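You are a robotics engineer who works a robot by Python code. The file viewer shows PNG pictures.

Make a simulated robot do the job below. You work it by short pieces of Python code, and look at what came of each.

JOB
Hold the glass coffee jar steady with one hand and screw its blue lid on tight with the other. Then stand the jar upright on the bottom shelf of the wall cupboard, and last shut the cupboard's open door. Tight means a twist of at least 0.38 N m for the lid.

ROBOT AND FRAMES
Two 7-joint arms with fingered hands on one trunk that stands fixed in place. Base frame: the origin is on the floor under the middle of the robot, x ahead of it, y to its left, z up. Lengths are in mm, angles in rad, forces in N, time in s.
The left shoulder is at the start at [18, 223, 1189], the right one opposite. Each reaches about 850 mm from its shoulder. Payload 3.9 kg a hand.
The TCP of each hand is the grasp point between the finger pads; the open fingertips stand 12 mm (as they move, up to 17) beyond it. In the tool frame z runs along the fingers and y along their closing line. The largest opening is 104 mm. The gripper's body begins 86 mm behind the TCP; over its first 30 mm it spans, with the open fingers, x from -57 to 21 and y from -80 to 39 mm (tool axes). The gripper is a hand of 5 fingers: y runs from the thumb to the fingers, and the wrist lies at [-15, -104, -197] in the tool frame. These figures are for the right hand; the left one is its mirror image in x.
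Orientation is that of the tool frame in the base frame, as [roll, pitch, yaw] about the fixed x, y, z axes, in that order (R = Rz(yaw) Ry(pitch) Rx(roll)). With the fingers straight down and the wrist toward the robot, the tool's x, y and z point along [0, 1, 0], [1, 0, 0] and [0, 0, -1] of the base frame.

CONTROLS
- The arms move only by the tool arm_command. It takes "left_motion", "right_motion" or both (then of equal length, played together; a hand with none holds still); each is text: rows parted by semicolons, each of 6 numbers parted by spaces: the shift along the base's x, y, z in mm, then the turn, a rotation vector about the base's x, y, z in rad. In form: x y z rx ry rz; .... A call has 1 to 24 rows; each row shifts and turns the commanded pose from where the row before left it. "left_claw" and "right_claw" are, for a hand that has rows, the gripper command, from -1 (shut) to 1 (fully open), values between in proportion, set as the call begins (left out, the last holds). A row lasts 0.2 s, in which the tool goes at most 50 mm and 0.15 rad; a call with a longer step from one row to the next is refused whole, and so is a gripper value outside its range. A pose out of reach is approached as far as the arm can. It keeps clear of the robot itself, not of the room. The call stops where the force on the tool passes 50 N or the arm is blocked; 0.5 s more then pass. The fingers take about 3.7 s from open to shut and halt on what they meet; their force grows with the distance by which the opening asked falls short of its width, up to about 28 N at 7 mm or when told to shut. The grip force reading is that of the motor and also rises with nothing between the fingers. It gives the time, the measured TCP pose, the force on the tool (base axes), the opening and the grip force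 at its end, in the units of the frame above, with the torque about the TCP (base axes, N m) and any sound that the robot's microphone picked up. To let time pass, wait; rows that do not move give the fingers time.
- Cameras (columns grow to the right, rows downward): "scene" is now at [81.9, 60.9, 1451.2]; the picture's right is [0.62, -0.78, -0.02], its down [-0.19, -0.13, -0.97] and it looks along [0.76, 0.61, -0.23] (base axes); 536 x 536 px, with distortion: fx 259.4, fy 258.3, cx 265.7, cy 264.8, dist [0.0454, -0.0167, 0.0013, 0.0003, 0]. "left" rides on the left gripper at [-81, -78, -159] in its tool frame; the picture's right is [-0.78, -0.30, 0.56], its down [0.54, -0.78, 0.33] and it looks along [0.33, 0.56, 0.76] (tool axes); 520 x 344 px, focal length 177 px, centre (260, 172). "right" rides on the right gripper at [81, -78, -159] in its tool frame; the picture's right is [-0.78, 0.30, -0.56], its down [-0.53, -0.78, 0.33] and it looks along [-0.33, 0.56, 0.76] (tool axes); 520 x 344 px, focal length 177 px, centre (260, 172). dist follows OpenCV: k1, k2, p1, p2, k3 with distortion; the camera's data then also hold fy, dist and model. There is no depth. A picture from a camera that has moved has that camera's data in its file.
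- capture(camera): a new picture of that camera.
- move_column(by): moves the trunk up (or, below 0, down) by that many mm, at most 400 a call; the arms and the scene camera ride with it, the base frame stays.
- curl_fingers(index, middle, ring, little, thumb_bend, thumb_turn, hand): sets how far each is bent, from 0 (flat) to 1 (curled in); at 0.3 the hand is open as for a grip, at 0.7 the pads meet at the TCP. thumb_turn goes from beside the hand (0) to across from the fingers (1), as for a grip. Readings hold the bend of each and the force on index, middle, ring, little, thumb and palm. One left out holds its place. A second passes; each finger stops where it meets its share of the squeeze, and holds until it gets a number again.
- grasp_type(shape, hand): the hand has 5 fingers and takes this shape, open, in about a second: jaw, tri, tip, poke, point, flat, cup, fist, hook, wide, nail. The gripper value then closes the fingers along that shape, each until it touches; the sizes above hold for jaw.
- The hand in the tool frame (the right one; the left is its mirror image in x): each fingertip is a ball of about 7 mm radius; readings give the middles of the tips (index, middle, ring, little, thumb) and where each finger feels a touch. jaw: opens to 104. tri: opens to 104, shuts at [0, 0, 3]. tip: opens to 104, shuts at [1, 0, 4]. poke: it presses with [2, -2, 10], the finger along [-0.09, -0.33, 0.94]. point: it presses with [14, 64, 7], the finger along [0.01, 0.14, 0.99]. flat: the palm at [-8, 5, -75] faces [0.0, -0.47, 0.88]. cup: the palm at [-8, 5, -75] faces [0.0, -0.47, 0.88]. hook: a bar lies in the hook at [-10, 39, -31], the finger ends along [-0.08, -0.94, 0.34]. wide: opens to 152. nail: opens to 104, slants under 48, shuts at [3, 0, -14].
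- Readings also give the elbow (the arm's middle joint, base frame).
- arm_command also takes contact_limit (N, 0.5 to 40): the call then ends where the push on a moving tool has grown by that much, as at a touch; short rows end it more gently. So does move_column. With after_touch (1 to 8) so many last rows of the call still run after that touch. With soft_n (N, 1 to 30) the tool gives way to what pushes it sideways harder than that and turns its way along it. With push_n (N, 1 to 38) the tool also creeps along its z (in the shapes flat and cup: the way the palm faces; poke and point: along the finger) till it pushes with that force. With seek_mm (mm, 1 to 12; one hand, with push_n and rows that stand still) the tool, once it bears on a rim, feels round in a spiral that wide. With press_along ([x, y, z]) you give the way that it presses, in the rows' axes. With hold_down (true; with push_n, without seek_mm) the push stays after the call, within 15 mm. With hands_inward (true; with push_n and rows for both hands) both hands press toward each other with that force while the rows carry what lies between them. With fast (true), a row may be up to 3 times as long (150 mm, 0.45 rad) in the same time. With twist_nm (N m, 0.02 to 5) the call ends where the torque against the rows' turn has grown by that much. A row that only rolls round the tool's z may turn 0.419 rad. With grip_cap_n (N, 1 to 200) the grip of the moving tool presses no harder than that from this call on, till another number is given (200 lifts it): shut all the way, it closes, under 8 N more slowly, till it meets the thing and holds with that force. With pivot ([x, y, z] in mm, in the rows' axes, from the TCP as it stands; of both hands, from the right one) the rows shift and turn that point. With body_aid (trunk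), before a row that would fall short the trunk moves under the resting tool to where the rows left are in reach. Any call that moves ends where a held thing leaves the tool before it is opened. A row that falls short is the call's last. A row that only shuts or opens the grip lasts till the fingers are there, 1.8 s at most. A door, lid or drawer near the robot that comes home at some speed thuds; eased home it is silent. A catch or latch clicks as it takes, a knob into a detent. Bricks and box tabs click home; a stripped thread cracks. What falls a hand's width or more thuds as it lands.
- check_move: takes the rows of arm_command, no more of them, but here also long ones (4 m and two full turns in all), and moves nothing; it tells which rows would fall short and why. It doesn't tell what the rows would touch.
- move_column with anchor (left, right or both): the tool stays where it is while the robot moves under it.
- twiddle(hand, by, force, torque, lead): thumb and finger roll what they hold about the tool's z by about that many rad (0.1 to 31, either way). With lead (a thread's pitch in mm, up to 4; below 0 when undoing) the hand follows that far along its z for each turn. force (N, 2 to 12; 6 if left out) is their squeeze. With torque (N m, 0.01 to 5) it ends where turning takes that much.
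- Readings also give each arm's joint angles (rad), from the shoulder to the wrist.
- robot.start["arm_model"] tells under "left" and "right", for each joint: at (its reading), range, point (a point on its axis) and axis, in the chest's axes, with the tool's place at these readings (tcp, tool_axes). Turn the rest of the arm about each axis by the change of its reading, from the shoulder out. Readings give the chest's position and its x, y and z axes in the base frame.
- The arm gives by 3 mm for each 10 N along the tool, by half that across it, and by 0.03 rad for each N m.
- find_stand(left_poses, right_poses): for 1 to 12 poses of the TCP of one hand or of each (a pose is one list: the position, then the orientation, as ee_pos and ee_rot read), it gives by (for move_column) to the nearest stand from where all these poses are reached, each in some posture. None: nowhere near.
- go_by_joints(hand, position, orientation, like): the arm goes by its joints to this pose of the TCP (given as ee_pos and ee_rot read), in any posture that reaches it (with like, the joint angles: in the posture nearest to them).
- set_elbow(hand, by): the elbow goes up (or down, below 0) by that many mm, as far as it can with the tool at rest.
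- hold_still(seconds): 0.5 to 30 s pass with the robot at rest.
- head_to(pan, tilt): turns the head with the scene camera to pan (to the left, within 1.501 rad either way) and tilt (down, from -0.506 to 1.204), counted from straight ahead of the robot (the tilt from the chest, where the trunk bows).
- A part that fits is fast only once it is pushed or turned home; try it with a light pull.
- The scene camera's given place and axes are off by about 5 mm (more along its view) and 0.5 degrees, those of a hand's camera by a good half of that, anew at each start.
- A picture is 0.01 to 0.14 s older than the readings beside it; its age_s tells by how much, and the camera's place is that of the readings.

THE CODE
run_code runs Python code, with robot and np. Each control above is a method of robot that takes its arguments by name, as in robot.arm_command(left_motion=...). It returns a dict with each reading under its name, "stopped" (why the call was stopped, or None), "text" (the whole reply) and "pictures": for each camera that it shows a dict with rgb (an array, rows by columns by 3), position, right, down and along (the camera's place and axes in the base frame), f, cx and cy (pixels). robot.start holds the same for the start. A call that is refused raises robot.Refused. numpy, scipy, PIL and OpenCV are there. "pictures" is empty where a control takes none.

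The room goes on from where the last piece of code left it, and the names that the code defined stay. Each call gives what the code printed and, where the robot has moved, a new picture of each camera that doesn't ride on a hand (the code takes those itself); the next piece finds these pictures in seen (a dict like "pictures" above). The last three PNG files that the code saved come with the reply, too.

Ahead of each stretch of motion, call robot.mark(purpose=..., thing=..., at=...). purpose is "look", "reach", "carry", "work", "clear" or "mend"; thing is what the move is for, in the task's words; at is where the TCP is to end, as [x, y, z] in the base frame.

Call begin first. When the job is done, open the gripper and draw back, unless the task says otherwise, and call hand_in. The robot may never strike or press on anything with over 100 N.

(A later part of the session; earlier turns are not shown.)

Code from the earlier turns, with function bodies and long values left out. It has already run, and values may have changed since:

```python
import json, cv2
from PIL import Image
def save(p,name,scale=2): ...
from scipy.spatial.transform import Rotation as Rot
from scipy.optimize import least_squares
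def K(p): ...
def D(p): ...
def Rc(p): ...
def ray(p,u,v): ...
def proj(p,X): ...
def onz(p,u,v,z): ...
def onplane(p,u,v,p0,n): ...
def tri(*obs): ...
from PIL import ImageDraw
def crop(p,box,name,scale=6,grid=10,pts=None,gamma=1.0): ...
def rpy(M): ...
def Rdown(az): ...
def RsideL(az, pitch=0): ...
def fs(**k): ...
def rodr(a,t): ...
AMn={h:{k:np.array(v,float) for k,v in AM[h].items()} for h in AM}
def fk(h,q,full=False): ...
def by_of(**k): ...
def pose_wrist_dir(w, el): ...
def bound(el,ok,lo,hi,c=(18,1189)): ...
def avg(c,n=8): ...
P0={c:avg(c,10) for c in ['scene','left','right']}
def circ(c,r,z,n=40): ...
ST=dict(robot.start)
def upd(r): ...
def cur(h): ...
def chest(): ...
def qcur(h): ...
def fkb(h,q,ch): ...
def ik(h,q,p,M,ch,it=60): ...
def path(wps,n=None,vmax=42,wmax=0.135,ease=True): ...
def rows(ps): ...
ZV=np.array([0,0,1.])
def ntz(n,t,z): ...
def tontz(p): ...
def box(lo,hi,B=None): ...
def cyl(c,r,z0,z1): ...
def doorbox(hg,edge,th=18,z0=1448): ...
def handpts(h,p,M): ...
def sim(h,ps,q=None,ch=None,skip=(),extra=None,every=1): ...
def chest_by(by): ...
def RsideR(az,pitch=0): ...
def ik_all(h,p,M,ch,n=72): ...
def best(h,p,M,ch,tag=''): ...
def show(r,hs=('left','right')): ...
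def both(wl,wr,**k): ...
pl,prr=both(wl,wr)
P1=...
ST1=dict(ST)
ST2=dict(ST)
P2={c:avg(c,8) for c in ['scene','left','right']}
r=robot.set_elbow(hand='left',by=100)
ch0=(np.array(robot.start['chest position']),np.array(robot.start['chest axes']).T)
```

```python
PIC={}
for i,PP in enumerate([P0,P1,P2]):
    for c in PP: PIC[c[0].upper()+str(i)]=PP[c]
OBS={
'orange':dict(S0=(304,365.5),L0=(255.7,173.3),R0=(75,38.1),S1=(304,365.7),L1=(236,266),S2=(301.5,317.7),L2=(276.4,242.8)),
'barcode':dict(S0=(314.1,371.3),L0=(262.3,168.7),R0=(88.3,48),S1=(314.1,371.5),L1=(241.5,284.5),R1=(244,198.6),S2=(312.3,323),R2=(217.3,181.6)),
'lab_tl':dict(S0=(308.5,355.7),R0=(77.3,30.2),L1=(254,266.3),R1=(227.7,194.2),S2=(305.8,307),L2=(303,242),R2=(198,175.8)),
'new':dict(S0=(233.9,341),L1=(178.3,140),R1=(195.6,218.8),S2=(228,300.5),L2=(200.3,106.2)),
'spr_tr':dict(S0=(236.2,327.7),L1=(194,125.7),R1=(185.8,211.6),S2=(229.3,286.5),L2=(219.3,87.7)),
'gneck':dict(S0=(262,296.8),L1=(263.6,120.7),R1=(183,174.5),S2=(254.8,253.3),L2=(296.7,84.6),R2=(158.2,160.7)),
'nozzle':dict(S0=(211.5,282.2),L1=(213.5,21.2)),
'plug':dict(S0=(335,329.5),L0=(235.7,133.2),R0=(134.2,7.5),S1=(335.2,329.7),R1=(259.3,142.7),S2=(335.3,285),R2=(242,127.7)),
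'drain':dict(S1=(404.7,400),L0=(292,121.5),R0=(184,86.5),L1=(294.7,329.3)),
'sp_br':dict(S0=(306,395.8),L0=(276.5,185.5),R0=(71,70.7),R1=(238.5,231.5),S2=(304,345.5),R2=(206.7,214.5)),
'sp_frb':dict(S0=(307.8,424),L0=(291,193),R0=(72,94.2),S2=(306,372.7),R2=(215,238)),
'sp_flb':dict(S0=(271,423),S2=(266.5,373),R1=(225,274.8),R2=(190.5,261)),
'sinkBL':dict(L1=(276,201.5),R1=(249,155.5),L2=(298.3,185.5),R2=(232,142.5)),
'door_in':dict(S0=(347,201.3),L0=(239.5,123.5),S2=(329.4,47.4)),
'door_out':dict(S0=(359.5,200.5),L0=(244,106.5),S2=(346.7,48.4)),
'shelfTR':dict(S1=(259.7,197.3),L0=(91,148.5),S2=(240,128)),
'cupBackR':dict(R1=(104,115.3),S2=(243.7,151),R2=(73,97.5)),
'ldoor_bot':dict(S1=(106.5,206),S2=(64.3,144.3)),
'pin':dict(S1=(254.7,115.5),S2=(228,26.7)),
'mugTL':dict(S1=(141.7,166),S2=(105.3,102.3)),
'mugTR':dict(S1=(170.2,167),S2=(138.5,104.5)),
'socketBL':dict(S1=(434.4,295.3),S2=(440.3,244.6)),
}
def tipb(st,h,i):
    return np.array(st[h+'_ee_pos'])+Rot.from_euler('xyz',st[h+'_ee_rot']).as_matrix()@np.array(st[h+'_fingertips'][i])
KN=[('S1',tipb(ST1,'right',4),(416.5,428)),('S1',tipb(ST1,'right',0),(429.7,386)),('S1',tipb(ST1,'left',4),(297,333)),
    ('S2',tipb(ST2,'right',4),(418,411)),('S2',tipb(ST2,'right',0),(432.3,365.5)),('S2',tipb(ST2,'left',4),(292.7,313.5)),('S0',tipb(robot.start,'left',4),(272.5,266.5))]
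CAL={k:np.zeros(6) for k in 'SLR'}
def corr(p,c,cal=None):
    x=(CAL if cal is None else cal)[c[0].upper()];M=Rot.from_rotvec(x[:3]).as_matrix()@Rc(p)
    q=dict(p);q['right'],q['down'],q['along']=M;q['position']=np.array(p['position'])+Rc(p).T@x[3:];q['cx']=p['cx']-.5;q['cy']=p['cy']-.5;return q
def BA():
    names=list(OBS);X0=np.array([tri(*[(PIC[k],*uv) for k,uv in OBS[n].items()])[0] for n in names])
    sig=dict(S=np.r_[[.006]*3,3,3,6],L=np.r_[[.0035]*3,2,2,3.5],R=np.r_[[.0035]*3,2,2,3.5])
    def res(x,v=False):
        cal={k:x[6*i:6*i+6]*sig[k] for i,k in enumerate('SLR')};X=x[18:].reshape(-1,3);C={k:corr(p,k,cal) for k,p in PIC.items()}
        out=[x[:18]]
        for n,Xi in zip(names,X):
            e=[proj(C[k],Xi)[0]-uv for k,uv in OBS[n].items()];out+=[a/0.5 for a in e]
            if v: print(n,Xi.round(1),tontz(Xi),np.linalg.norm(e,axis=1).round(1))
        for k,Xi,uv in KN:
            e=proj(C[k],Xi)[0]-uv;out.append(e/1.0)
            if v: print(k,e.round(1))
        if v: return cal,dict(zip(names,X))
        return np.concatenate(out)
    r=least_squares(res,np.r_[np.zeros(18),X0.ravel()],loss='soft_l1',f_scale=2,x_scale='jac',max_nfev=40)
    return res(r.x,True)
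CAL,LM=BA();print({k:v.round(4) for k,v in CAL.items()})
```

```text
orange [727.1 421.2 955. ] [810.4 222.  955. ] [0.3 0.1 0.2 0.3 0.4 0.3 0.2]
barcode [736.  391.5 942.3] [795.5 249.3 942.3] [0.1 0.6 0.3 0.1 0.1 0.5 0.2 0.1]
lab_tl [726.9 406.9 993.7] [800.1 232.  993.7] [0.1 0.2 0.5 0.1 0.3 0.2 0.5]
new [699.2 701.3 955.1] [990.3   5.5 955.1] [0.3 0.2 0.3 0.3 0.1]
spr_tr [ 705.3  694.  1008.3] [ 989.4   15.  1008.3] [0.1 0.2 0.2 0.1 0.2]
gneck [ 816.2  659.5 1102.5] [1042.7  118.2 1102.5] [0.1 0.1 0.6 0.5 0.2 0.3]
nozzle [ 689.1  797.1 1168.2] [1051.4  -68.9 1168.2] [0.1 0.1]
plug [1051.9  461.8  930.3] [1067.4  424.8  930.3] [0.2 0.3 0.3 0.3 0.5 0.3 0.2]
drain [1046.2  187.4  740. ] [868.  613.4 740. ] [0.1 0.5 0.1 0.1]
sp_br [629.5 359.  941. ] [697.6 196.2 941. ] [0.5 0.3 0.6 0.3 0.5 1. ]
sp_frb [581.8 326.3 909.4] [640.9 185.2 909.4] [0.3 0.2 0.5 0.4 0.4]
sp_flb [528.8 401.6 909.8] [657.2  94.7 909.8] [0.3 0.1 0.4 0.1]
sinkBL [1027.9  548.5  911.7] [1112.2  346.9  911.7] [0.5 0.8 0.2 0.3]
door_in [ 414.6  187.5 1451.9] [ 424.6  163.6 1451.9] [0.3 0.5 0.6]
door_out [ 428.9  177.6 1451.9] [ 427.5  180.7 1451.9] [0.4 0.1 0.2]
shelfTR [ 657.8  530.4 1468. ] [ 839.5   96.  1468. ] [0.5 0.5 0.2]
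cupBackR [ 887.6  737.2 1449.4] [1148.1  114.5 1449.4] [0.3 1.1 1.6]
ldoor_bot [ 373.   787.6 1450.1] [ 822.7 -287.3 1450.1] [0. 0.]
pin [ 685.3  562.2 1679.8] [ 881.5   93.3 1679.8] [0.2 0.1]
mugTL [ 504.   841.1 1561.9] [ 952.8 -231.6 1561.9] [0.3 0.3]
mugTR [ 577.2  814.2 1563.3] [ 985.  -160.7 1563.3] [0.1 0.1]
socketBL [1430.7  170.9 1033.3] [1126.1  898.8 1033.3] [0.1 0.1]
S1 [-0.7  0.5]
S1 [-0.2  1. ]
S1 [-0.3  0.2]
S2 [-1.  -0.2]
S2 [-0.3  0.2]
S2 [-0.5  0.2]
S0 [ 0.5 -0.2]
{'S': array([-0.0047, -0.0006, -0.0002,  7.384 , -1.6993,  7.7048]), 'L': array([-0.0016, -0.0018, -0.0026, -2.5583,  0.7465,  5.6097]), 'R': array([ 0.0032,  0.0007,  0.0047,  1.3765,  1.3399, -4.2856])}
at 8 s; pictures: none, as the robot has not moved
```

```python
C={k:corr(p,k) for k,p in PIC.items()}
from scipy import ndimage as ndi
def blue_edge(p,uv0,rad=45,thr=None):
    a=p['rgb'].astype(float);b=a[...,2]-a[...,0]
    u0,v0=uv0;pts=[]
    for an in np.linspace(0,2*np.pi,72,endpoint=False):
        rr=np.arange(0,rad,0.1);u=u0+rr*np.cos(an);v=v0+rr*np.sin(an)
        ok=(u>1)&(u<a.shape[1]-2)&(v>1)&(v<a.shape[0]-2);u,v=u[ok],v[ok]
        s=ndi.map_coordinates(b,[v,u],order=1);k=np.argmax(s<12)
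        if k<30 or k+30>=len(s): continue
        red=ndi.map_coordinates(a[...,0],[v,u],order=1);lo,hi=red[k-28],red[k+28]
        if hi-lo<45: continue
        j=k-28+np.argmax(red[k-28:k+29]>(lo+hi)/2);pts.append((u[j],v[j]))
    return np.array(pts)
from scipy.spatial import ConvexHull
def sdist(hullpts,q):
    e=ConvexHull(hullpts).equations;return (q@e[:,:2].T+e[:,2]).max(1)
E={k:blue_edge(C[k],uv) for k,uv in dict(S0=(256,434),L0=(284,227),S2=(250,384),R1=(212,299),R2=(173,287)).items()}
def lidm(x): return np.vstack([circ(x,x[2],x[3],60),circ(x,x[5],x[4]-1.5,60),circ(x,x[5]-1.5,x[4],60)])
r=least_squares(lambda x:np.concatenate([sdist(proj(C[k],lidm(x)),e) for k,e in E.items()]),[470,400,32,910,936,32],loss='soft_l1',f_scale=.5)
print('lid',r.x.round(1),np.std(r.fun));LID=r.x
for k,uv in [('S2',(280,421)),('S2',(350,409.7)),('S2',(430,396.7)),('R2',(200,305)),('R2',(225,277)),('R1',(240,324)),('R1',(285,275)),('S0',(60,509))]: print(k,tontz(onz(C[k],*uv,909)))
J=(760,413)
X=np.vstack([circ(J,36,914),circ(J,36,1020),circ(J,28,1068)])
crop(C['L2'],(240,170,390,290),'a.png',7,pts=proj(C['L2'],X))
crop(C['R2'],(160,130,250,200),'b.png',10,pts=proj(C['R2'],X))
crop(C['S2'],(280,260,340,340),'c.png',10,pts=proj(C['S2'],X))
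```

```text
lid [474.7 402.6  31.5 908.7 934.5  31.7] 0.2638201398201237
S2 [526.7 103.1 909. ]
S2 [526.3 239.8 909. ]
S2 [527.8 404.  909. ]
R2 [525.9 136.2 909. ]
R2 [525.7 202.1 909. ]
R1 [528.2 118.8 909. ]
R1 [529.1 249.4 909. ]
S0 [ 525.8 -314.   909. ]
at 8 s; pictures: a.png, b.png, c.png
```

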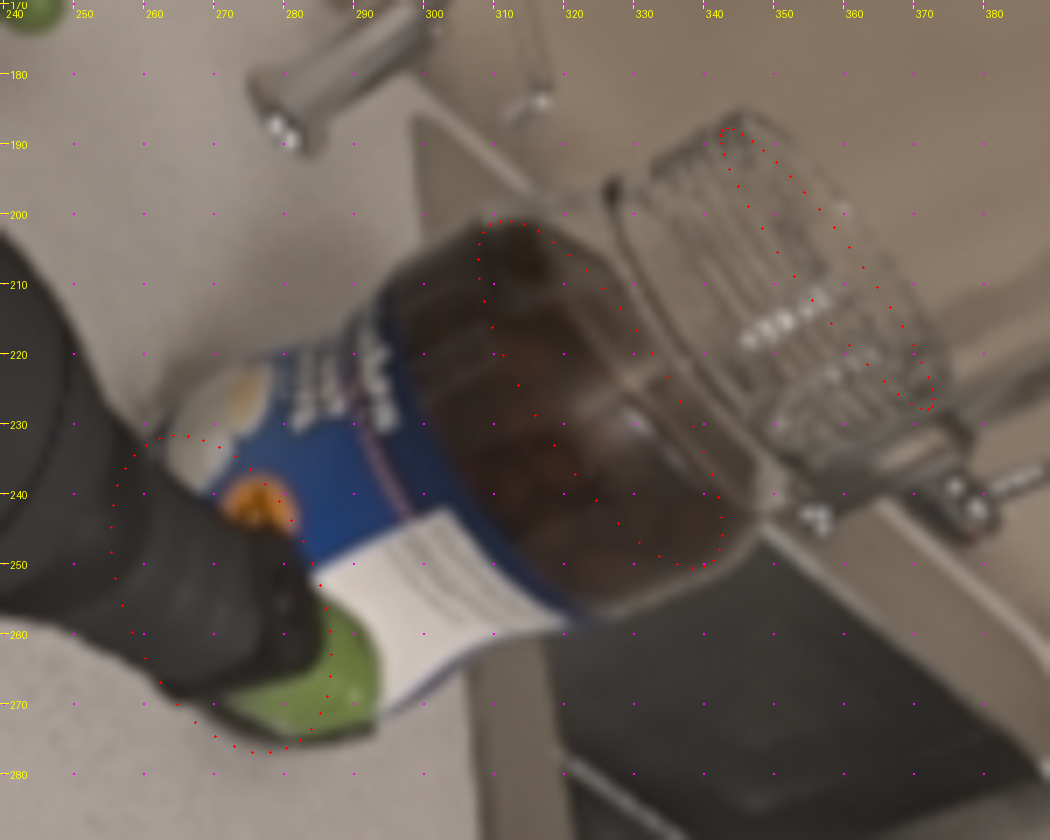

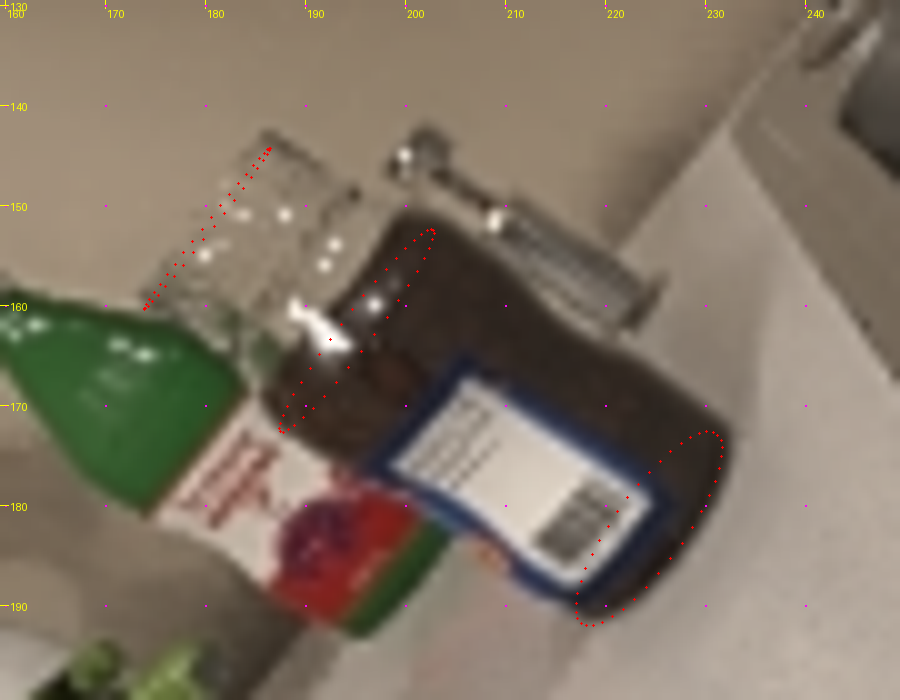

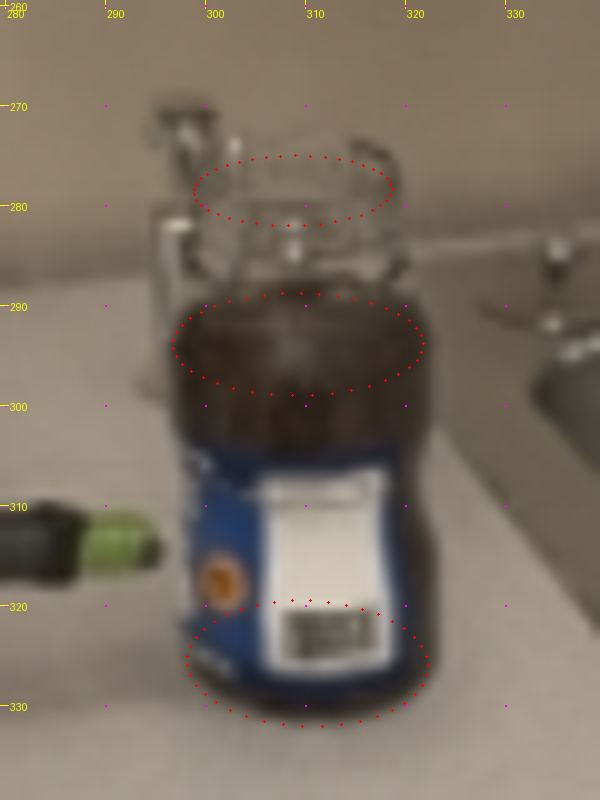

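```python
def rect(p,o,ux,uy,xr,yr,s=5,grid=10,gamma=1.0,stretch=False):
    xs=np.arange(xr[0],xr[1],1/s);ys=np.arange(yr[1],yr[0],-1/s);XX,YY=np.meshgrid(xs,ys)
    X=np.array(o)+XX[...,None]*ux+YY[...,None]*uy
    uv=proj(p,X.reshape(-1,3)).reshape(*XX.shape,2).astype(np.float32)
    a=cv2.remap(p['rgb'],uv[...,0],uv[...,1],cv2.INTER_CUBIC)
    if stretch:
        lo,hi=np.percentile(a,[1,99]);a=np.clip((a-lo)/(hi-lo)*255,0,255).astype(np.uint8)
    a=(255*(a/255.)**gamma).astype(np.uint8)
    im=Image.fromarray(a);d=ImageDraw.Draw(im)
    gx=range(int(np.ceil(xr[0]/grid))*grid,int(xr[1]),grid);gy=range(int(np.ceil(yr[0]/grid))*grid,int(yr[1]),grid)
    for x in gx:
        d.text(((x-xr[0])*s+2,2),str(x),fill=(255,255,0))
        for y in gy:
            X_=(x-xr[0])*s;Y_=(yr[1]-y)*s;d.ellipse([X_-1,Y_-1,X_+1,Y_+1],fill=(255,0,255) if x else (0,255,255))
    for y in gy: d.text((2,(yr[1]-y)*s-5),str(y),fill=(255,255,0))
    return im
def side(p,c,xr,zr,s=5,**k):
    v=np.r_[c[:2]-p['position'][:2],0];v/=np.linalg.norm(v);ux=np.cross(v,ZV);print('side ux',ux.round(3),'cam',p['position'].round())
    return rect(p,[c[0],c[1],0],ux,ZV,xr,zr,s,**k)
def hcat(ims,name):
    im=Image.new('RGB',(sum(i.width for i in ims),max(i.height for i in ims)));x=0
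    for i in ims: im.paste(i,(x,0));x+=i.width
    im.save(name)
J=np.array([761.5,412.5])
hcat([side(C[k],J,(-55,55),(895,1090),4) for k in ['L2','R2','S2']],'a.png')
```

```text
side ux [-0.001 -1.     0.   ] cam [ 507.  413. 1116.]
side ux [ 0.869 -0.494  0.   ] cam [ 493.  -59. 1088.]
side ux [ 0.496 -0.869  0.   ] cam [ 146.   61. 1340.]
at 8 s; pictures: a.png
```

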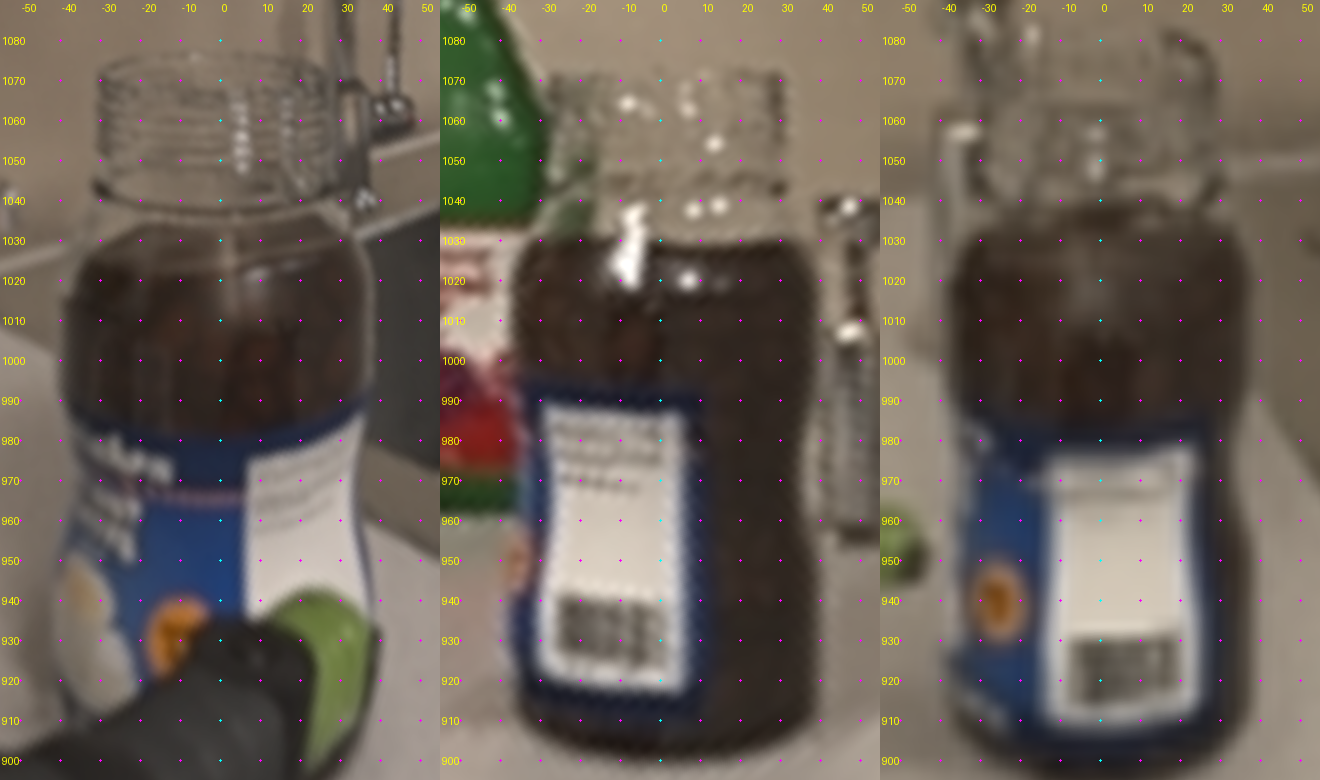

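```python
J=np.array([762.3,414.2])
pR=np.array(ST2['right_ee_pos']);MRr=Rot.from_euler('xyz',ST2['right_ee_rot']).as_matrix()
pR1=np.array(ST1['right_ee_pos']);MR1=Rot.from_euler('xyz',ST1['right_ee_rot']).as_matrix()
hcat([rect(C['S2'],pR,MRr[:,1],MRr[:,2],(-90,90),(-130,40),3),rect(C['S1'],pR1,MR1[:,1],MR1[:,2],(-90,90),(-130,40),3)],'a.png')
u=LM['sp_frb']-LM['sp_flb'];u[2]=0;u/=np.linalg.norm(u);w_=np.cross(ZV,u);o=LM['sp_flb']
OB=dict(counter=box([525,-1500,0],[1200,2000,910]),door=doorbox(np.array([656,525.]),np.array([414.6,187.5])),cup=box([822,-700,1435],[1200,115,2150]),
        jar=cyl(J,38,909,1072),lid=cyl(LID[:2],32,909,935),sponge=box([o@u-2,o@w_-2,909],[o@u+96,o@w_+62,942],np.array([u,w_,ZV])),green=cyl((816,660),42,909,1130),spray=cyl((705,745),55,909,1190),soap=cyl((905,548),22,909,1040),scale=box([600,-320,909],[850,-110,930]))
def ik(h,q,p,M,ch,it=60,mg=0.005):
    q=q.copy();lo,hi=AMn[h]['range'].T
    for _ in range(it):
        pp,MM,pts,ax=fkb(h,q,ch)
        e=np.r_[(p-pp)/300,Rot.from_matrix(M@MM.T).as_rotvec()]
        if np.linalg.norm(e)<5e-4: break
        Jm=np.vstack([np.cross(ax,pp-pts).T/300,ax.T])
        w=np.ones(7)
        for _2 in range(3):
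            Jw=Jm*w; dq=w*(Jw.T@np.linalg.solve(Jw@Jw.T+2e-3*np.eye(6),e))
            bad=((q<=lo+mg+1e-6)&(dq<0))|((q>=hi-mg-1e-6)&(dq>0))
            if not (bad&(w>0)).any(): break
            w[bad]=0
        s=min(1,0.1/max(1e-9,np.abs(dq).max())); q=np.clip(q+s*dq,lo+mg,hi-mg)
    pp,MM,pts,ax=fkb(h,q,ch)
    return q,np.linalg.norm(p-pp),np.linalg.norm(Rot.from_matrix(M@MM.T).as_rotvec())
print('at the touch:');sim('left',[(np.array(ST2['left_ee_pos']),Rot.from_euler('xyz',ST2['left_ee_rot']).as_matrix())],np.array(ST2['left_joint angles']))
MG=RsideL(np.radians(-12),np.radians(13))
G=np.r_[J,992]+MG[:,2]*12
pl=path([cur('left'),(G-70*MG[:,2],MG),(G,MG)],vmax=30)
q=sim('left',pl)
```

```text
at the touch:
0 [ 657.  458. 1011.] [ 0.68  0.9  -0.28  1.75 -0.01 -0.96  2.38] err 0 0.00 elb [173. 476. 918.] r 435 hand lid 42 arm counter -3
0 [ 656.  458. 1011.] [ 1.08  1.18 -0.96  1.75  0.01 -0.96  2.85] err 0 0.00 elb [ 167.  522. 1015.] r 434 hand lid 42 arm counter 53
1 [ 666.  450. 1011.] [ 1.1   1.15 -0.97  1.73  0.02 -0.98  2.82] err 0 0.00 elb [ 178.  516. 1011.] r 440 hand sponge 39 arm counter 48
2 [ 685.  437. 1008.] [ 1.14  1.07 -0.98  1.67  0.03 -0.99  2.77] err 0 0.00 elb [ 199.  504. 1005.] r 453 hand sponge 33 arm counter 40
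3 [ 712.  424. 1004.] [ 1.18  0.98 -1.    1.57  0.03 -0.98  2.72] err 0 0.00 elb [224. 487. 999.] r 475 hand jar 28 arm counter 34
4 [740. 416. 998.] [ 1.21  0.89 -1.01  1.44  0.01 -0.95  2.7 ] err 0 0.00 elb [247. 468. 994.] r 500 hand jar 12 arm counter 28
5 [762. 413. 993.] [ 1.24  0.82 -1.02  1.33 -0.01 -0.9   2.69] err 0 0.00 elb [265. 451. 992.] r 521 hand jar 10 arm counter 26
6 [774. 412. 989.] [ 1.25  0.78 -1.02  1.26 -0.02 -0.87  2.69] err 0 0.00 elb [273. 443. 991.] r 533 hand jar 10 arm counter 25
at 8 s; pictures: a.png
```

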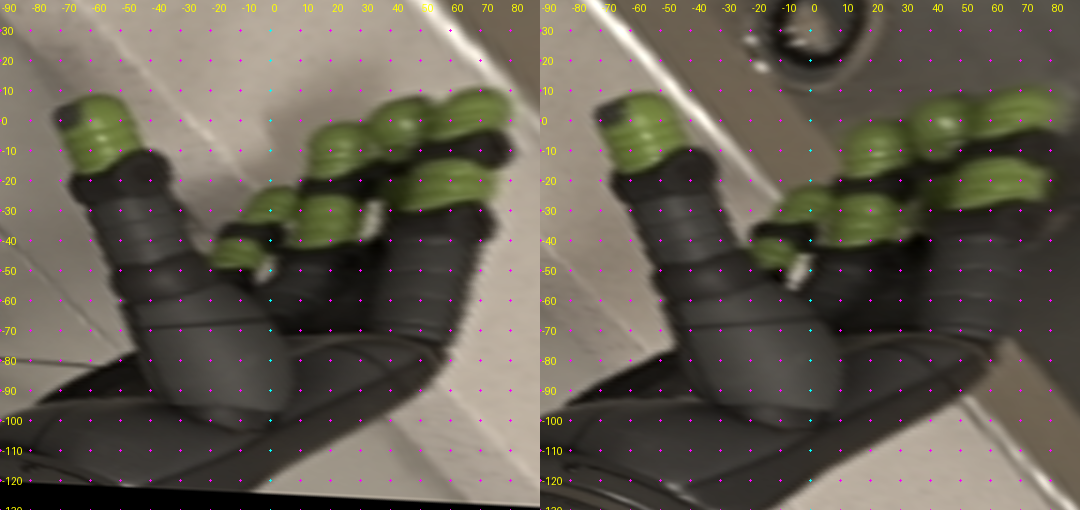

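```python
G=np.r_[J,991]+MG[:,2]*10-MG[:,1]*4
pl=path([cur('left'),(G-70*MG[:,2],MG),(G,MG)],vmax=28)
robot.mark(purpose='reach',thing='glass coffee jar',at=G.round().tolist())
r=robot.arm_command(left_motion=rows(pl));show(r,['left']);print(G)
def snap(i,n=6):
    global C
    for c in ['scene','left','right']:
        k=c[0].upper()+str(i);PIC[k]=avg(c,n);C[k]=corr(PIC[k],k)
    STS[i]=dict(ST)
STS={0:robot.start,1:ST1,2:ST2}
snap(3)
X=np.vstack([circ(J,38,920),circ(J,38,1005),circ(J,29.5,1072)])
crop(C['L3'],(160,60,480,344),'a.png',3,20,pts=proj(C['L3'],X))
crop(C['R3'],(100,100,280,320),'b.png',5,20,pts=proj(C['R3'],X))
crop(C['S3'],(240,250,360,400),'c.png',6,20)
```

```text
t 9.9 stopped None
left ee_pos=[769.4, 409.1, 988.6] ee_rot=[3.126, 1.344, 2.915] contact_force=[-0.6, 0.9, -0.6] moment=[0.0, -0.01, 0.01] width=103.8 gripper_force=0.1 finger forces=[0.9, 0.0, 0.0, 0.1, 0.0, 0.0] joint angles=[1.243, 0.785, -1.011, 1.285, -0.033, -0.883, 2.69] elbow=[270.7, 441.6, 989.5]
  > left joints allow a turn about the tool's z of: [0.873, -2.269]
  > stops so far: 1
[770.99913065 408.26158032 988.75048946]
at 10 s; pictures: scene, a.png, b.png, c.png
```

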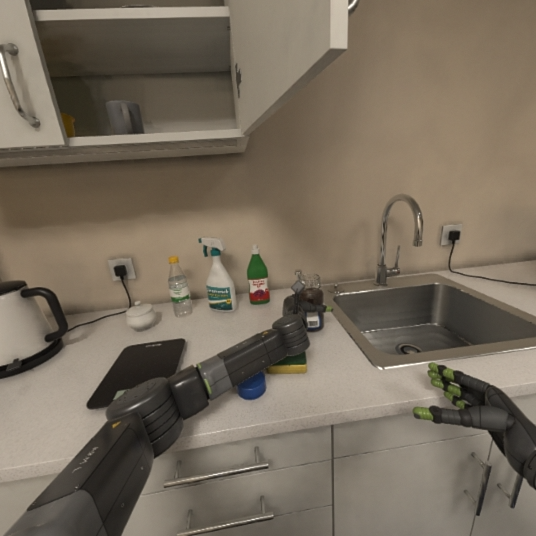

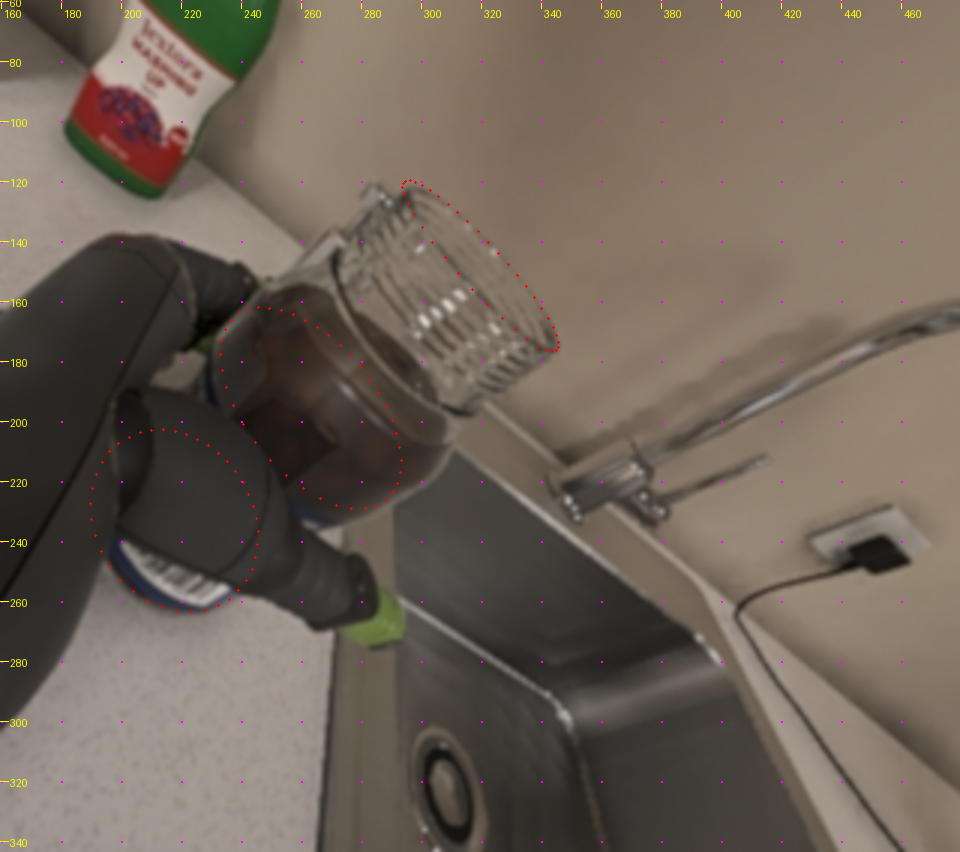

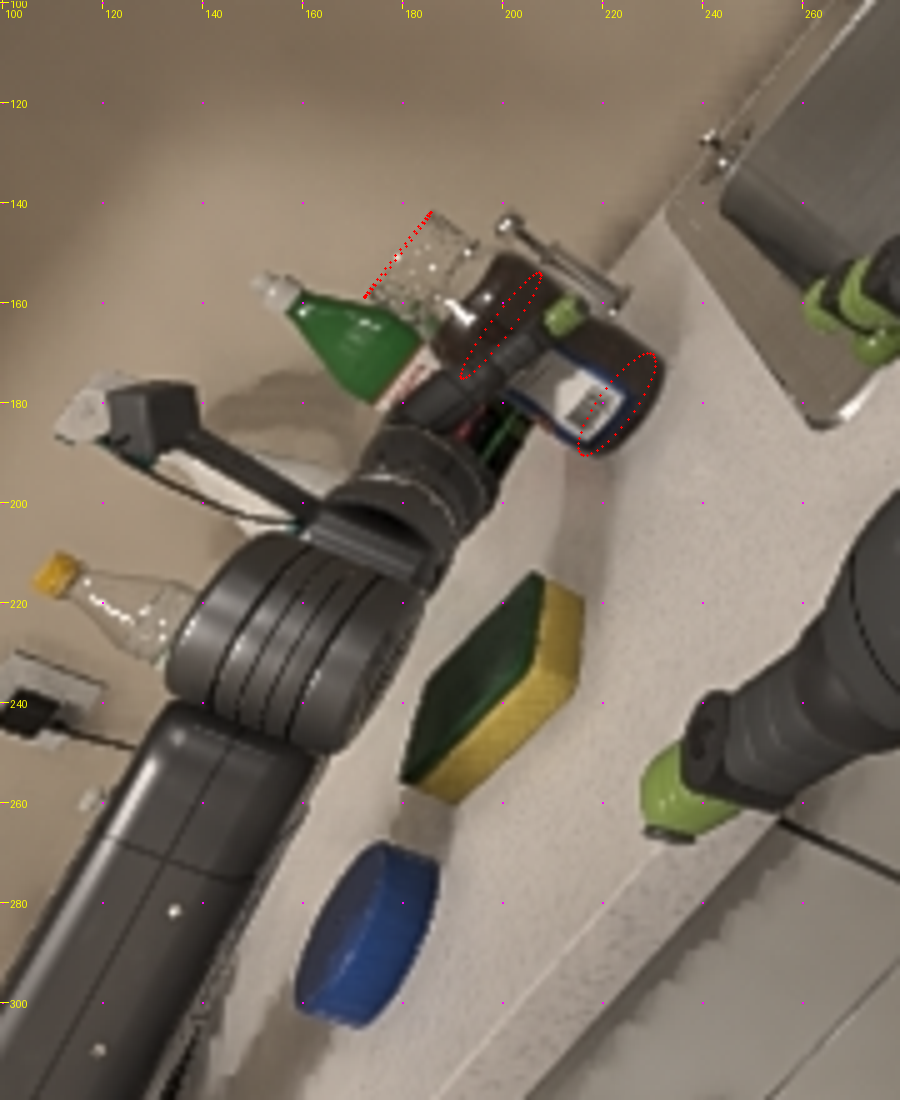

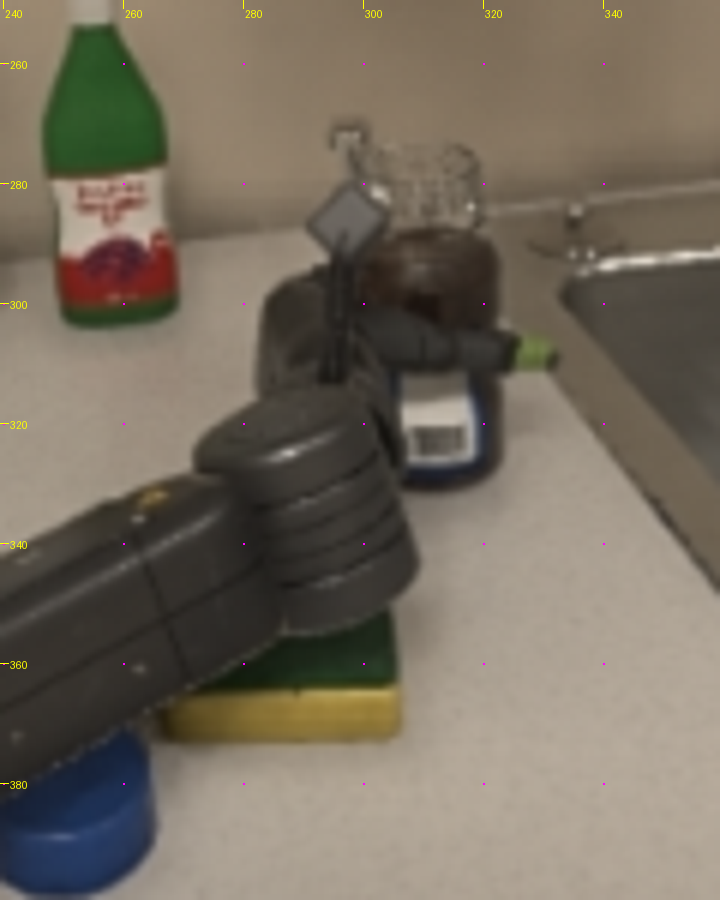

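```python
Z='0 0 0 0 0 0'
r=robot.arm_command(left_motion=Z,left_claw=-1,grip_cap_n=20);print(r['text']);upd(r)
snap(4)
crop(C['L4'],(160,60,480,344),'a.png',3,20,pts=proj(C['L4'],X))
hcat([side(C[k],J,(-55,55),(895,1090),4) for k in ['L4','R4','S4']],'b.png')
```

```text
time: 12.2
left_ee_pos: [770.4, 408.4, 989.5]
left_ee_rot: [3.126, 1.346, 2.911]
left_contact_force: [0.3, -0.6, -0.6]
left_mean force: [-0.26, 0.51, 0.07]
left_moment: [-0.04, -0.07, -0.04]
left_width: 71.3
left_gripper_force: 19.6
left_shape: jaw
left_bend: [0.33, 0.44, 0.42, 0.42, 0.47, 0.99]
left_finger forces: [17.6, 4.4, 0.8, 0.0, 22.0, 0.0]
left_fingertips: [[-6.6, 53.5, 4.7], [10.4, 40.8, 3.6], [26.7, 43.8, -0.2], [42.8, 46.5, -14.7], [-0.2, -38.7, 3.3]]
left_touch: [[-8.2, 38.0, -25.1], [10.4, 36.8, 1.8], [27.6, 38.1, 1.2], -, [-1.2, -34.1, -1.0]]
left_joint angles: [1.243, 0.784, -1.011, 1.281, -0.033, -0.88, 2.69]
left_elbow: [269.5, 443.7, 992.3]
right_ee_pos: [579.3, 92.7, 989.2]
right_ee_rot: [-3.057, -1.465, 1.449]
right_contact_force: [0.4, -0.2, 0.1]
right_mean force: [0.02, -0.08, 0.16]
right_moment: [-0.01, 0.02, 0.02]
right_width: 103.9
right_gripper_force: 0.0
right_shape: jaw
right_bend: [0.3, 0.3, 0.3, 0.3, 0.3, 0.97]
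right_finger forces: [0.1, 0.0, 0.0, 0.0, 0.1, 0.2]
right_fingertips: [[5.8, 57.9, 2.7], [-11.0, 58.8, 4.3], [-27.7, 58.7, -0.2], [-43.1, 57.0, -18.4], [0.2, -59.2, 2.5]]
right_joint angles: [1.035, 0.403, -0.955, 1.7, -2.435, 0.442, -1.368]
right_elbow: [294.5, -338.2, 909.6]
left joints allow a turn about the tool's z of: [0.873, -2.269]
trunk travel left (down, up): [-207.0, 184.0]
chest position: [8.7, 1.4, 1090.4]
chest axes: [[0.9923, -0.0001, -0.1239], [0.0, 1.0, -0.0012], [0.1239, 0.0012, 0.9923]]
head pan, tilt: [0.674, 0.211]
stops so far: 1
side ux [ 0.36  -0.933  0.   ] cam [ 624.  361. 1098.]
side ux [ 0.869 -0.495  0.   ] cam [ 493.  -58. 1088.]
side ux [ 0.497 -0.868  0.   ] cam [ 146.   61. 1341.]
at 12 s; pictures: scene, a.png, b.png
```

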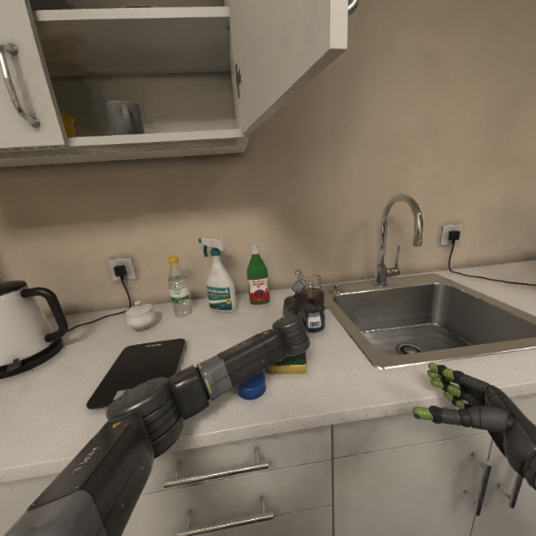

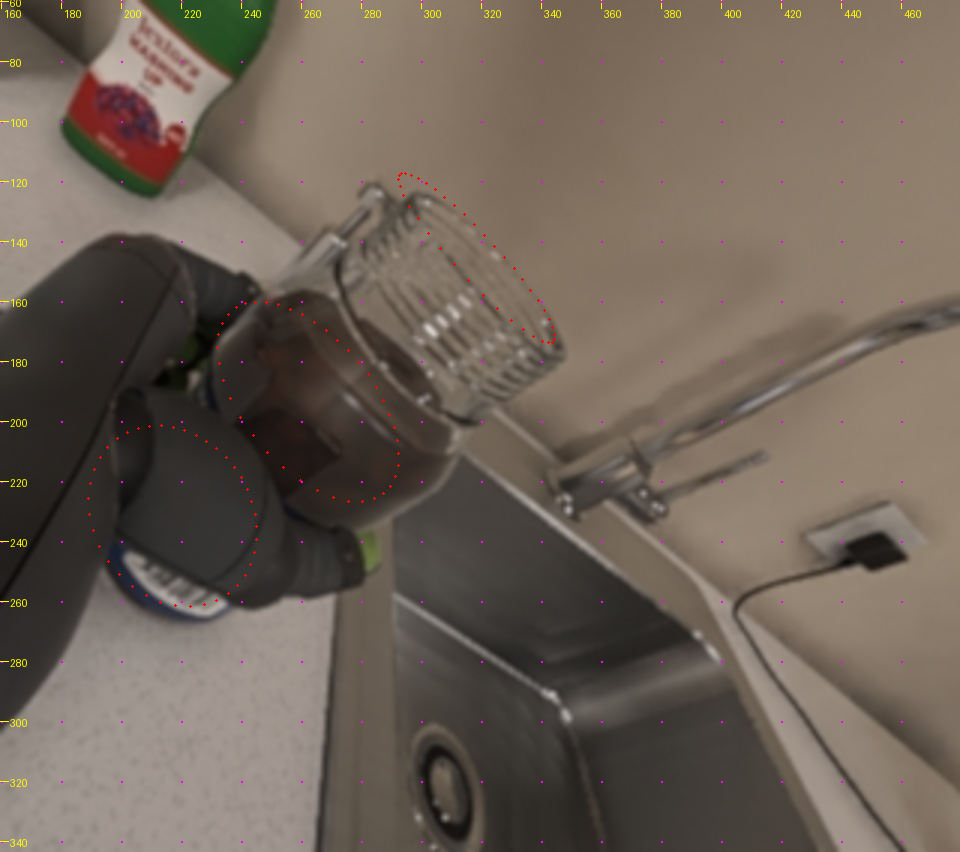

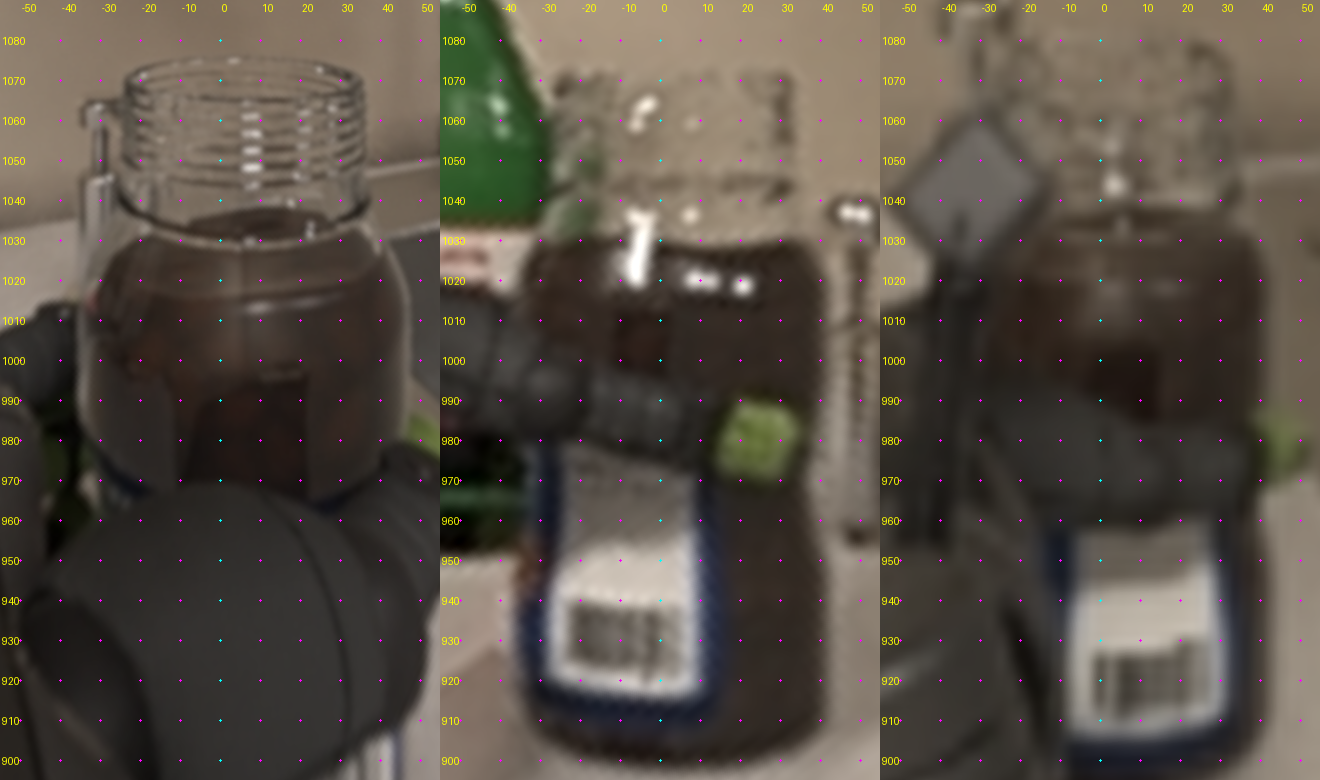

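```python
J=np.array([761.3,407.4]);pG,MGc=cur('left')
jt=MGc.T@(np.r_[J,909]-pG);ja=MGc.T@ZV;print(jt,ja)
W=np.array([613,231,0.]);print(tontz(W))
M2=Rot.from_euler('z',np.radians(-12)).as_matrix()@MGc
G2=W+[0,0,909]-M2@jt
Mm=lambda f:Rot.from_euler('z',np.radians(-12*f)).as_matrix()@MGc
pl=path([(pG,MGc),(pG+(G2-pG)*0.12+[0,0,38],Mm(.12)),((pG+G2)/2+[0,0,55],Mm(.5)),(pG+(G2-pG)*0.92+[0,0,38],Mm(.92)),(G2+[0,0,10],M2)],vmax=32)
ex=np.array([np.r_[jt+ja*h_,38] for h_ in (38,80,125)])
q=sim('left',pl,skip=['jar'],extra=ex)
for az in [0,0.4,0.8,1.2]:
    X_,r_=handpts('left',np.r_[LID[:2],926],Rdown(az));print(az,(OB['sponge'](X_)-r_).min().round(),(OB['scale'](X_)-r_).min().round())
for az in [1.4,1.2,1.0,0,-1.0,-1.2,-1.4]:
    best('left',W+[0,0,1066],Rdown(az),chest(),f'L screw {az}')
```

```text
[80.39840542 -3.20160827  9.4818833 ] [-0.97483953  0.00347558 -0.22288072]
[594.9 274.3   0. ]
0 [770. 408. 990.] [ 1.24  0.79 -1.01  1.29 -0.03 -0.88  2.69] err 0 0.00 elb [271. 445. 989.] r 528 hand counter -1 arm counter 23
1 [ 767.  405. 1000.] [ 1.25  0.8  -1.01  1.32 -0.01 -0.9   2.67] err 0 0.00 elb [270. 447. 993.] r 523 hand counter 9 arm counter 26
2 [ 759.  395. 1019.] [ 1.27  0.82 -1.    1.38  0.03 -0.95  2.64] err 0 0.00 elb [268. 452. 999.] r 511 hand counter 29 arm counter 33
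3 [ 743.  376. 1033.] [ 1.28  0.85 -1.    1.49  0.06 -1.01  2.62] err 0 0.00 elb [ 262.  458. 1002.] r 490 hand counter 43 arm counter 36
4 [ 725.  354. 1040.] [ 1.27  0.87 -1.    1.6   0.07 -1.07  2.62] err 0 0.00 elb [ 257.  464. 1003.] r 468 hand counter 49 arm counter 36
5 [ 707.  332. 1044.] [ 1.26  0.89 -1.    1.7   0.08 -1.13  2.63] err 0 0.00 elb [ 252.  467. 1002.] r 446 hand sponge 53 arm counter 35
6 [ 688.  310. 1044.] [ 1.24  0.9  -1.    1.8   0.07 -1.19  2.64] err 0 0.00 elb [ 249.  469. 1000.] r 425 hand sponge 51 arm counter 34
7 [ 670.  288. 1042.] [ 1.23  0.9  -1.01  1.88  0.06 -1.24  2.66] err 0 0.00 elb [247. 470. 997.] r 404 hand counter 51 arm counter 31
8 [ 652.  266. 1037.] [ 1.21  0.9  -1.02  1.96  0.04 -1.3   2.68] err 0 0.00 elb [246. 469. 993.] r 384 hand counter 46 arm counter 27
9 [ 634.  245. 1028.] [ 1.18  0.89 -1.03  2.03  0.02 -1.34  2.7 ] err 0 0.00 elb [244. 468. 987.] r 366 hand counter 37 arm counter 21
10 [ 625.  234. 1010.] [ 1.14  0.89 -1.05  2.06 -0.03 -1.35  2.73] err 0 0.00 elb [241. 466. 978.] r 359 hand counter 20 arm counter 14
11 [ 622.  230. 1000.] [ 1.12  0.88 -1.06  2.07 -0.06 -1.34  2.75] err 0 0.00 elb [239. 466. 973.] r 357 hand counter 9 arm counter 10
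0 -12.0 116.0
0.4 3.0 138.0
0.8 26.0 114.0
1.2 49.0 95.0
L screw 1.4 1 mg 0.27 [ 2.34  0.21 -2.29  1.03 -1.36  1.74 -1.22] [ 315.  277. 1269.] elbow z 1232 1284
L screw 1.4 -1 mg 0.27 [ 2.34  0.21 -2.29  1.03  1.78 -1.74  1.92] [ 315.  277. 1269.] elbow z 1232 1284
L screw 1.2 1 mg 0.33 [ 2.36  0.29 -2.24  1.16 -1.44  1.65 -1.33] [ 306.  302. 1274.] elbow z 1217 1300
L screw 1.2 -1 mg 0.33 [ 2.36  0.29 -2.24  1.16  1.7  -1.65  1.81] [ 306.  302. 1274.] elbow z 1217 1300
L screw 1.0 1 mg 0.39 [ 2.33  0.4  -2.1   1.27 -1.58  1.62 -1.45] [ 302.  334. 1262.] elbow z 1196 1304
L screw 1.0 -1 mg 0.39 [ 2.33  0.4  -2.1   1.27  1.56 -1.62  1.7 ] [ 302.  334. 1262.] elbow z 1196 1304
L screw 0 1 mg 0.62 [ 2.24  0.73 -1.85  1.47 -1.61  1.22 -2.38] [ 271.  428. 1215.] elbow z 1032 1301
L screw 0 -1 mg 0.73 [ 2.17  0.74 -1.74  1.47  1.47 -1.28  0.76] [ 277.  430. 1200.] elbow z 1032 1301
L screw -1.0 1 mg 0.55 [ 2.24  0.67 -2.01  1.09 -0.76  1.19  2.44] [ 282.  413. 1218.] elbow z 1050 1290
L screw -1.0 -1 mg 0.71 [ 2.08  0.7  -1.68  1.09  2.13 -1.29 -0.61] [ 293.  421. 1182.] elbow z 1050 1290
L screw -1.2 1 mg 0.66 [ 2.16  0.62 -1.91  0.94 -0.73  1.35  2.21] [ 299.  399. 1204.] elbow z 1073 1273
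L screw -1.2 -1 mg 0.60 [ 2.07  0.64 -1.69  0.94  2.25 -1.41 -0.87] [ 305.  403. 1183.] elbow z 1073 1273
L screw -1.4 1 mg 0.52 [ 2.15  0.52 -2.    0.76 -0.57  1.49  1.95] [ 314.  372. 1208.] elbow z 1105 1257
L screw -1.4 -1 mg 0.45 [ 2.05  0.55 -1.7   0.76  2.33 -1.56 -1.11] [ 321.  379. 1184.] elbow z 1105 1257
at 12 s; pictures: none, as the robot has not moved
```

```python
def carry(daz):
    Mm=lambda f:Rot.from_euler('z',np.radians(daz*f)).as_matrix()@MGc
    M2=Mm(1);G2=W+[0,0,909]-M2@jt
    return path([(pG,MGc),(pG+(G2-pG)*0.12+[0,0,38],Mm(.12)),((pG+G2)/2+[0,0,55],Mm(.5)),(pG+(G2-pG)*0.92+[0,0,38],Mm(.92)),(G2+[0,0,8],M2)],vmax=32),G2,M2
for daz in [-18,-23,-28]:
    pl,G2,M2=carry(daz);print(daz);q=sim('left',pl+[(G2,M2)],skip=['jar'],every=4)
```

```text
-18
0 [770. 408. 990.] [ 1.24  0.79 -1.01  1.29 -0.03 -0.88  2.69] err 0 0.00 elb [271. 445. 989.] r 528 hand sponge 22 arm counter 23
4 [ 725.  353. 1040.] [ 1.27  0.89 -1.    1.6   0.1  -1.03  2.61] err 0 0.00 elb [ 253.  467. 1004.] r 467 hand sponge 64 arm counter 37
8 [ 651.  264. 1036.] [ 1.2   0.94 -1.01  1.97  0.09 -1.18  2.66] err 0 0.00 elb [234. 479. 997.] r 383 hand sponge 50 arm counter 31
12 [622. 229. 990.] [ 1.08  0.95 -1.05  2.06 -0.04 -1.17  2.75] err 0 0.00 elb [222. 480. 976.] r 359 hand sponge 18 arm counter 13
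-23
0 [770. 408. 990.] [ 1.24  0.79 -1.01  1.29 -0.03 -0.88  2.69] err 0 0.00 elb [271. 445. 989.] r 528 hand sponge 22 arm counter 23
4 [ 725.  353. 1040.] [ 1.27  0.9  -1.    1.6   0.12 -0.99  2.6 ] err 0 0.00 elb [ 250.  470. 1006.] r 468 hand sponge 64 arm counter 39
8 [ 651.  264. 1036.] [ 1.2   0.98 -1.01  1.96  0.13 -1.08  2.64] err 0 0.00 elb [ 225.  487. 1001.] r 385 hand sponge 51 arm counter 36
12 [622. 228. 990.] [ 1.08  0.99 -1.04  2.05  0.   -1.04  2.73] err 0 0.00 elb [211. 489. 982.] r 361 hand sponge 14 arm counter 19
-28
0 [770. 408. 990.] [ 1.24  0.79 -1.01  1.29 -0.03 -0.88  2.69] err 0 0.00 elb [271. 445. 989.] r 528 hand sponge 22 arm counter 23
4 [ 725.  353. 1040.] [ 1.27  0.91 -1.    1.6   0.14 -0.95  2.59] err 0 0.00 elb [ 247.  473. 1007.] r 468 hand sponge 64 arm counter 40
8 [ 651.  263. 1036.] [ 1.2   1.02 -1.01  1.95  0.18 -0.97  2.61] err 0 0.00 elb [ 217.  494. 1006.] r 388 hand sponge 51 arm counter 40
12 [622. 228. 990.] [ 1.07  1.04 -1.03  2.03  0.05 -0.9   2.7 ] err 0 0.00 elb [201. 497. 988.] r 366 hand sponge 12 arm counter 25
at 12 s; pictures: none, as the robot has not moved
```

```python
pl,G2,M2=carry(-22)
robot.mark(purpose='carry',thing='glass coffee jar',at=G2.round().tolist())
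r=robot.arm_command(left_motion=rows(pl));show(r,['left']);print(G2,r.get('left_touch'))
snap(5)
p,M=cur('left');b=p+M@jt;print(b,M@ja)
hcat([side(C[k],b[:2],(-55,55),(895,1100),4) for k in ['L5','R5','S5']],'b.png')
save(C['R5'],'a.png')
```

```text
t 15.3 stopped None
left ee_pos=[622.3, 230.6, 997.1] ee_rot=[3.137, 1.339, 2.535] contact_force=[0.4, 0.3, -4.7] moment=[-0.03, -0.04, -0.03] width=70.1 gripper_force=19.8 finger forces=[16.4, 3.6, 0.6, 0.9, 21.9, 0.0] joint angles=[1.112, 0.993, -1.051, 2.058, 0.031, -1.07, 2.717] elbow=[212.9, 489.0, 988.0]
  > left joints allow a turn about the tool's z of: [1.222, -1.745]
  > stops so far: 1
[621.81197967 228.51826385 989.5       ] [[-8.0, 37.6, -25.5], [10.9, 36.7, 2.7], [27.9, 38.6, 1.7], [42.6, 37.9, -13.6], [-1.6, -35.5, -1.0]]
[612.91874802 233.26549143 916.67023395] [ 0.00715968 -0.00198345  0.9999724 ]
side ux [-0.067 -0.998  0.   ] cam [ 470.  243. 1108.]
side ux [ 0.924 -0.381  0.   ] cam [ 493.  -58. 1086.]
side ux [ 0.346 -0.938  0.   ] cam [ 147.   61. 1339.]
at 15 s; pictures: scene, b.png, a.png
```

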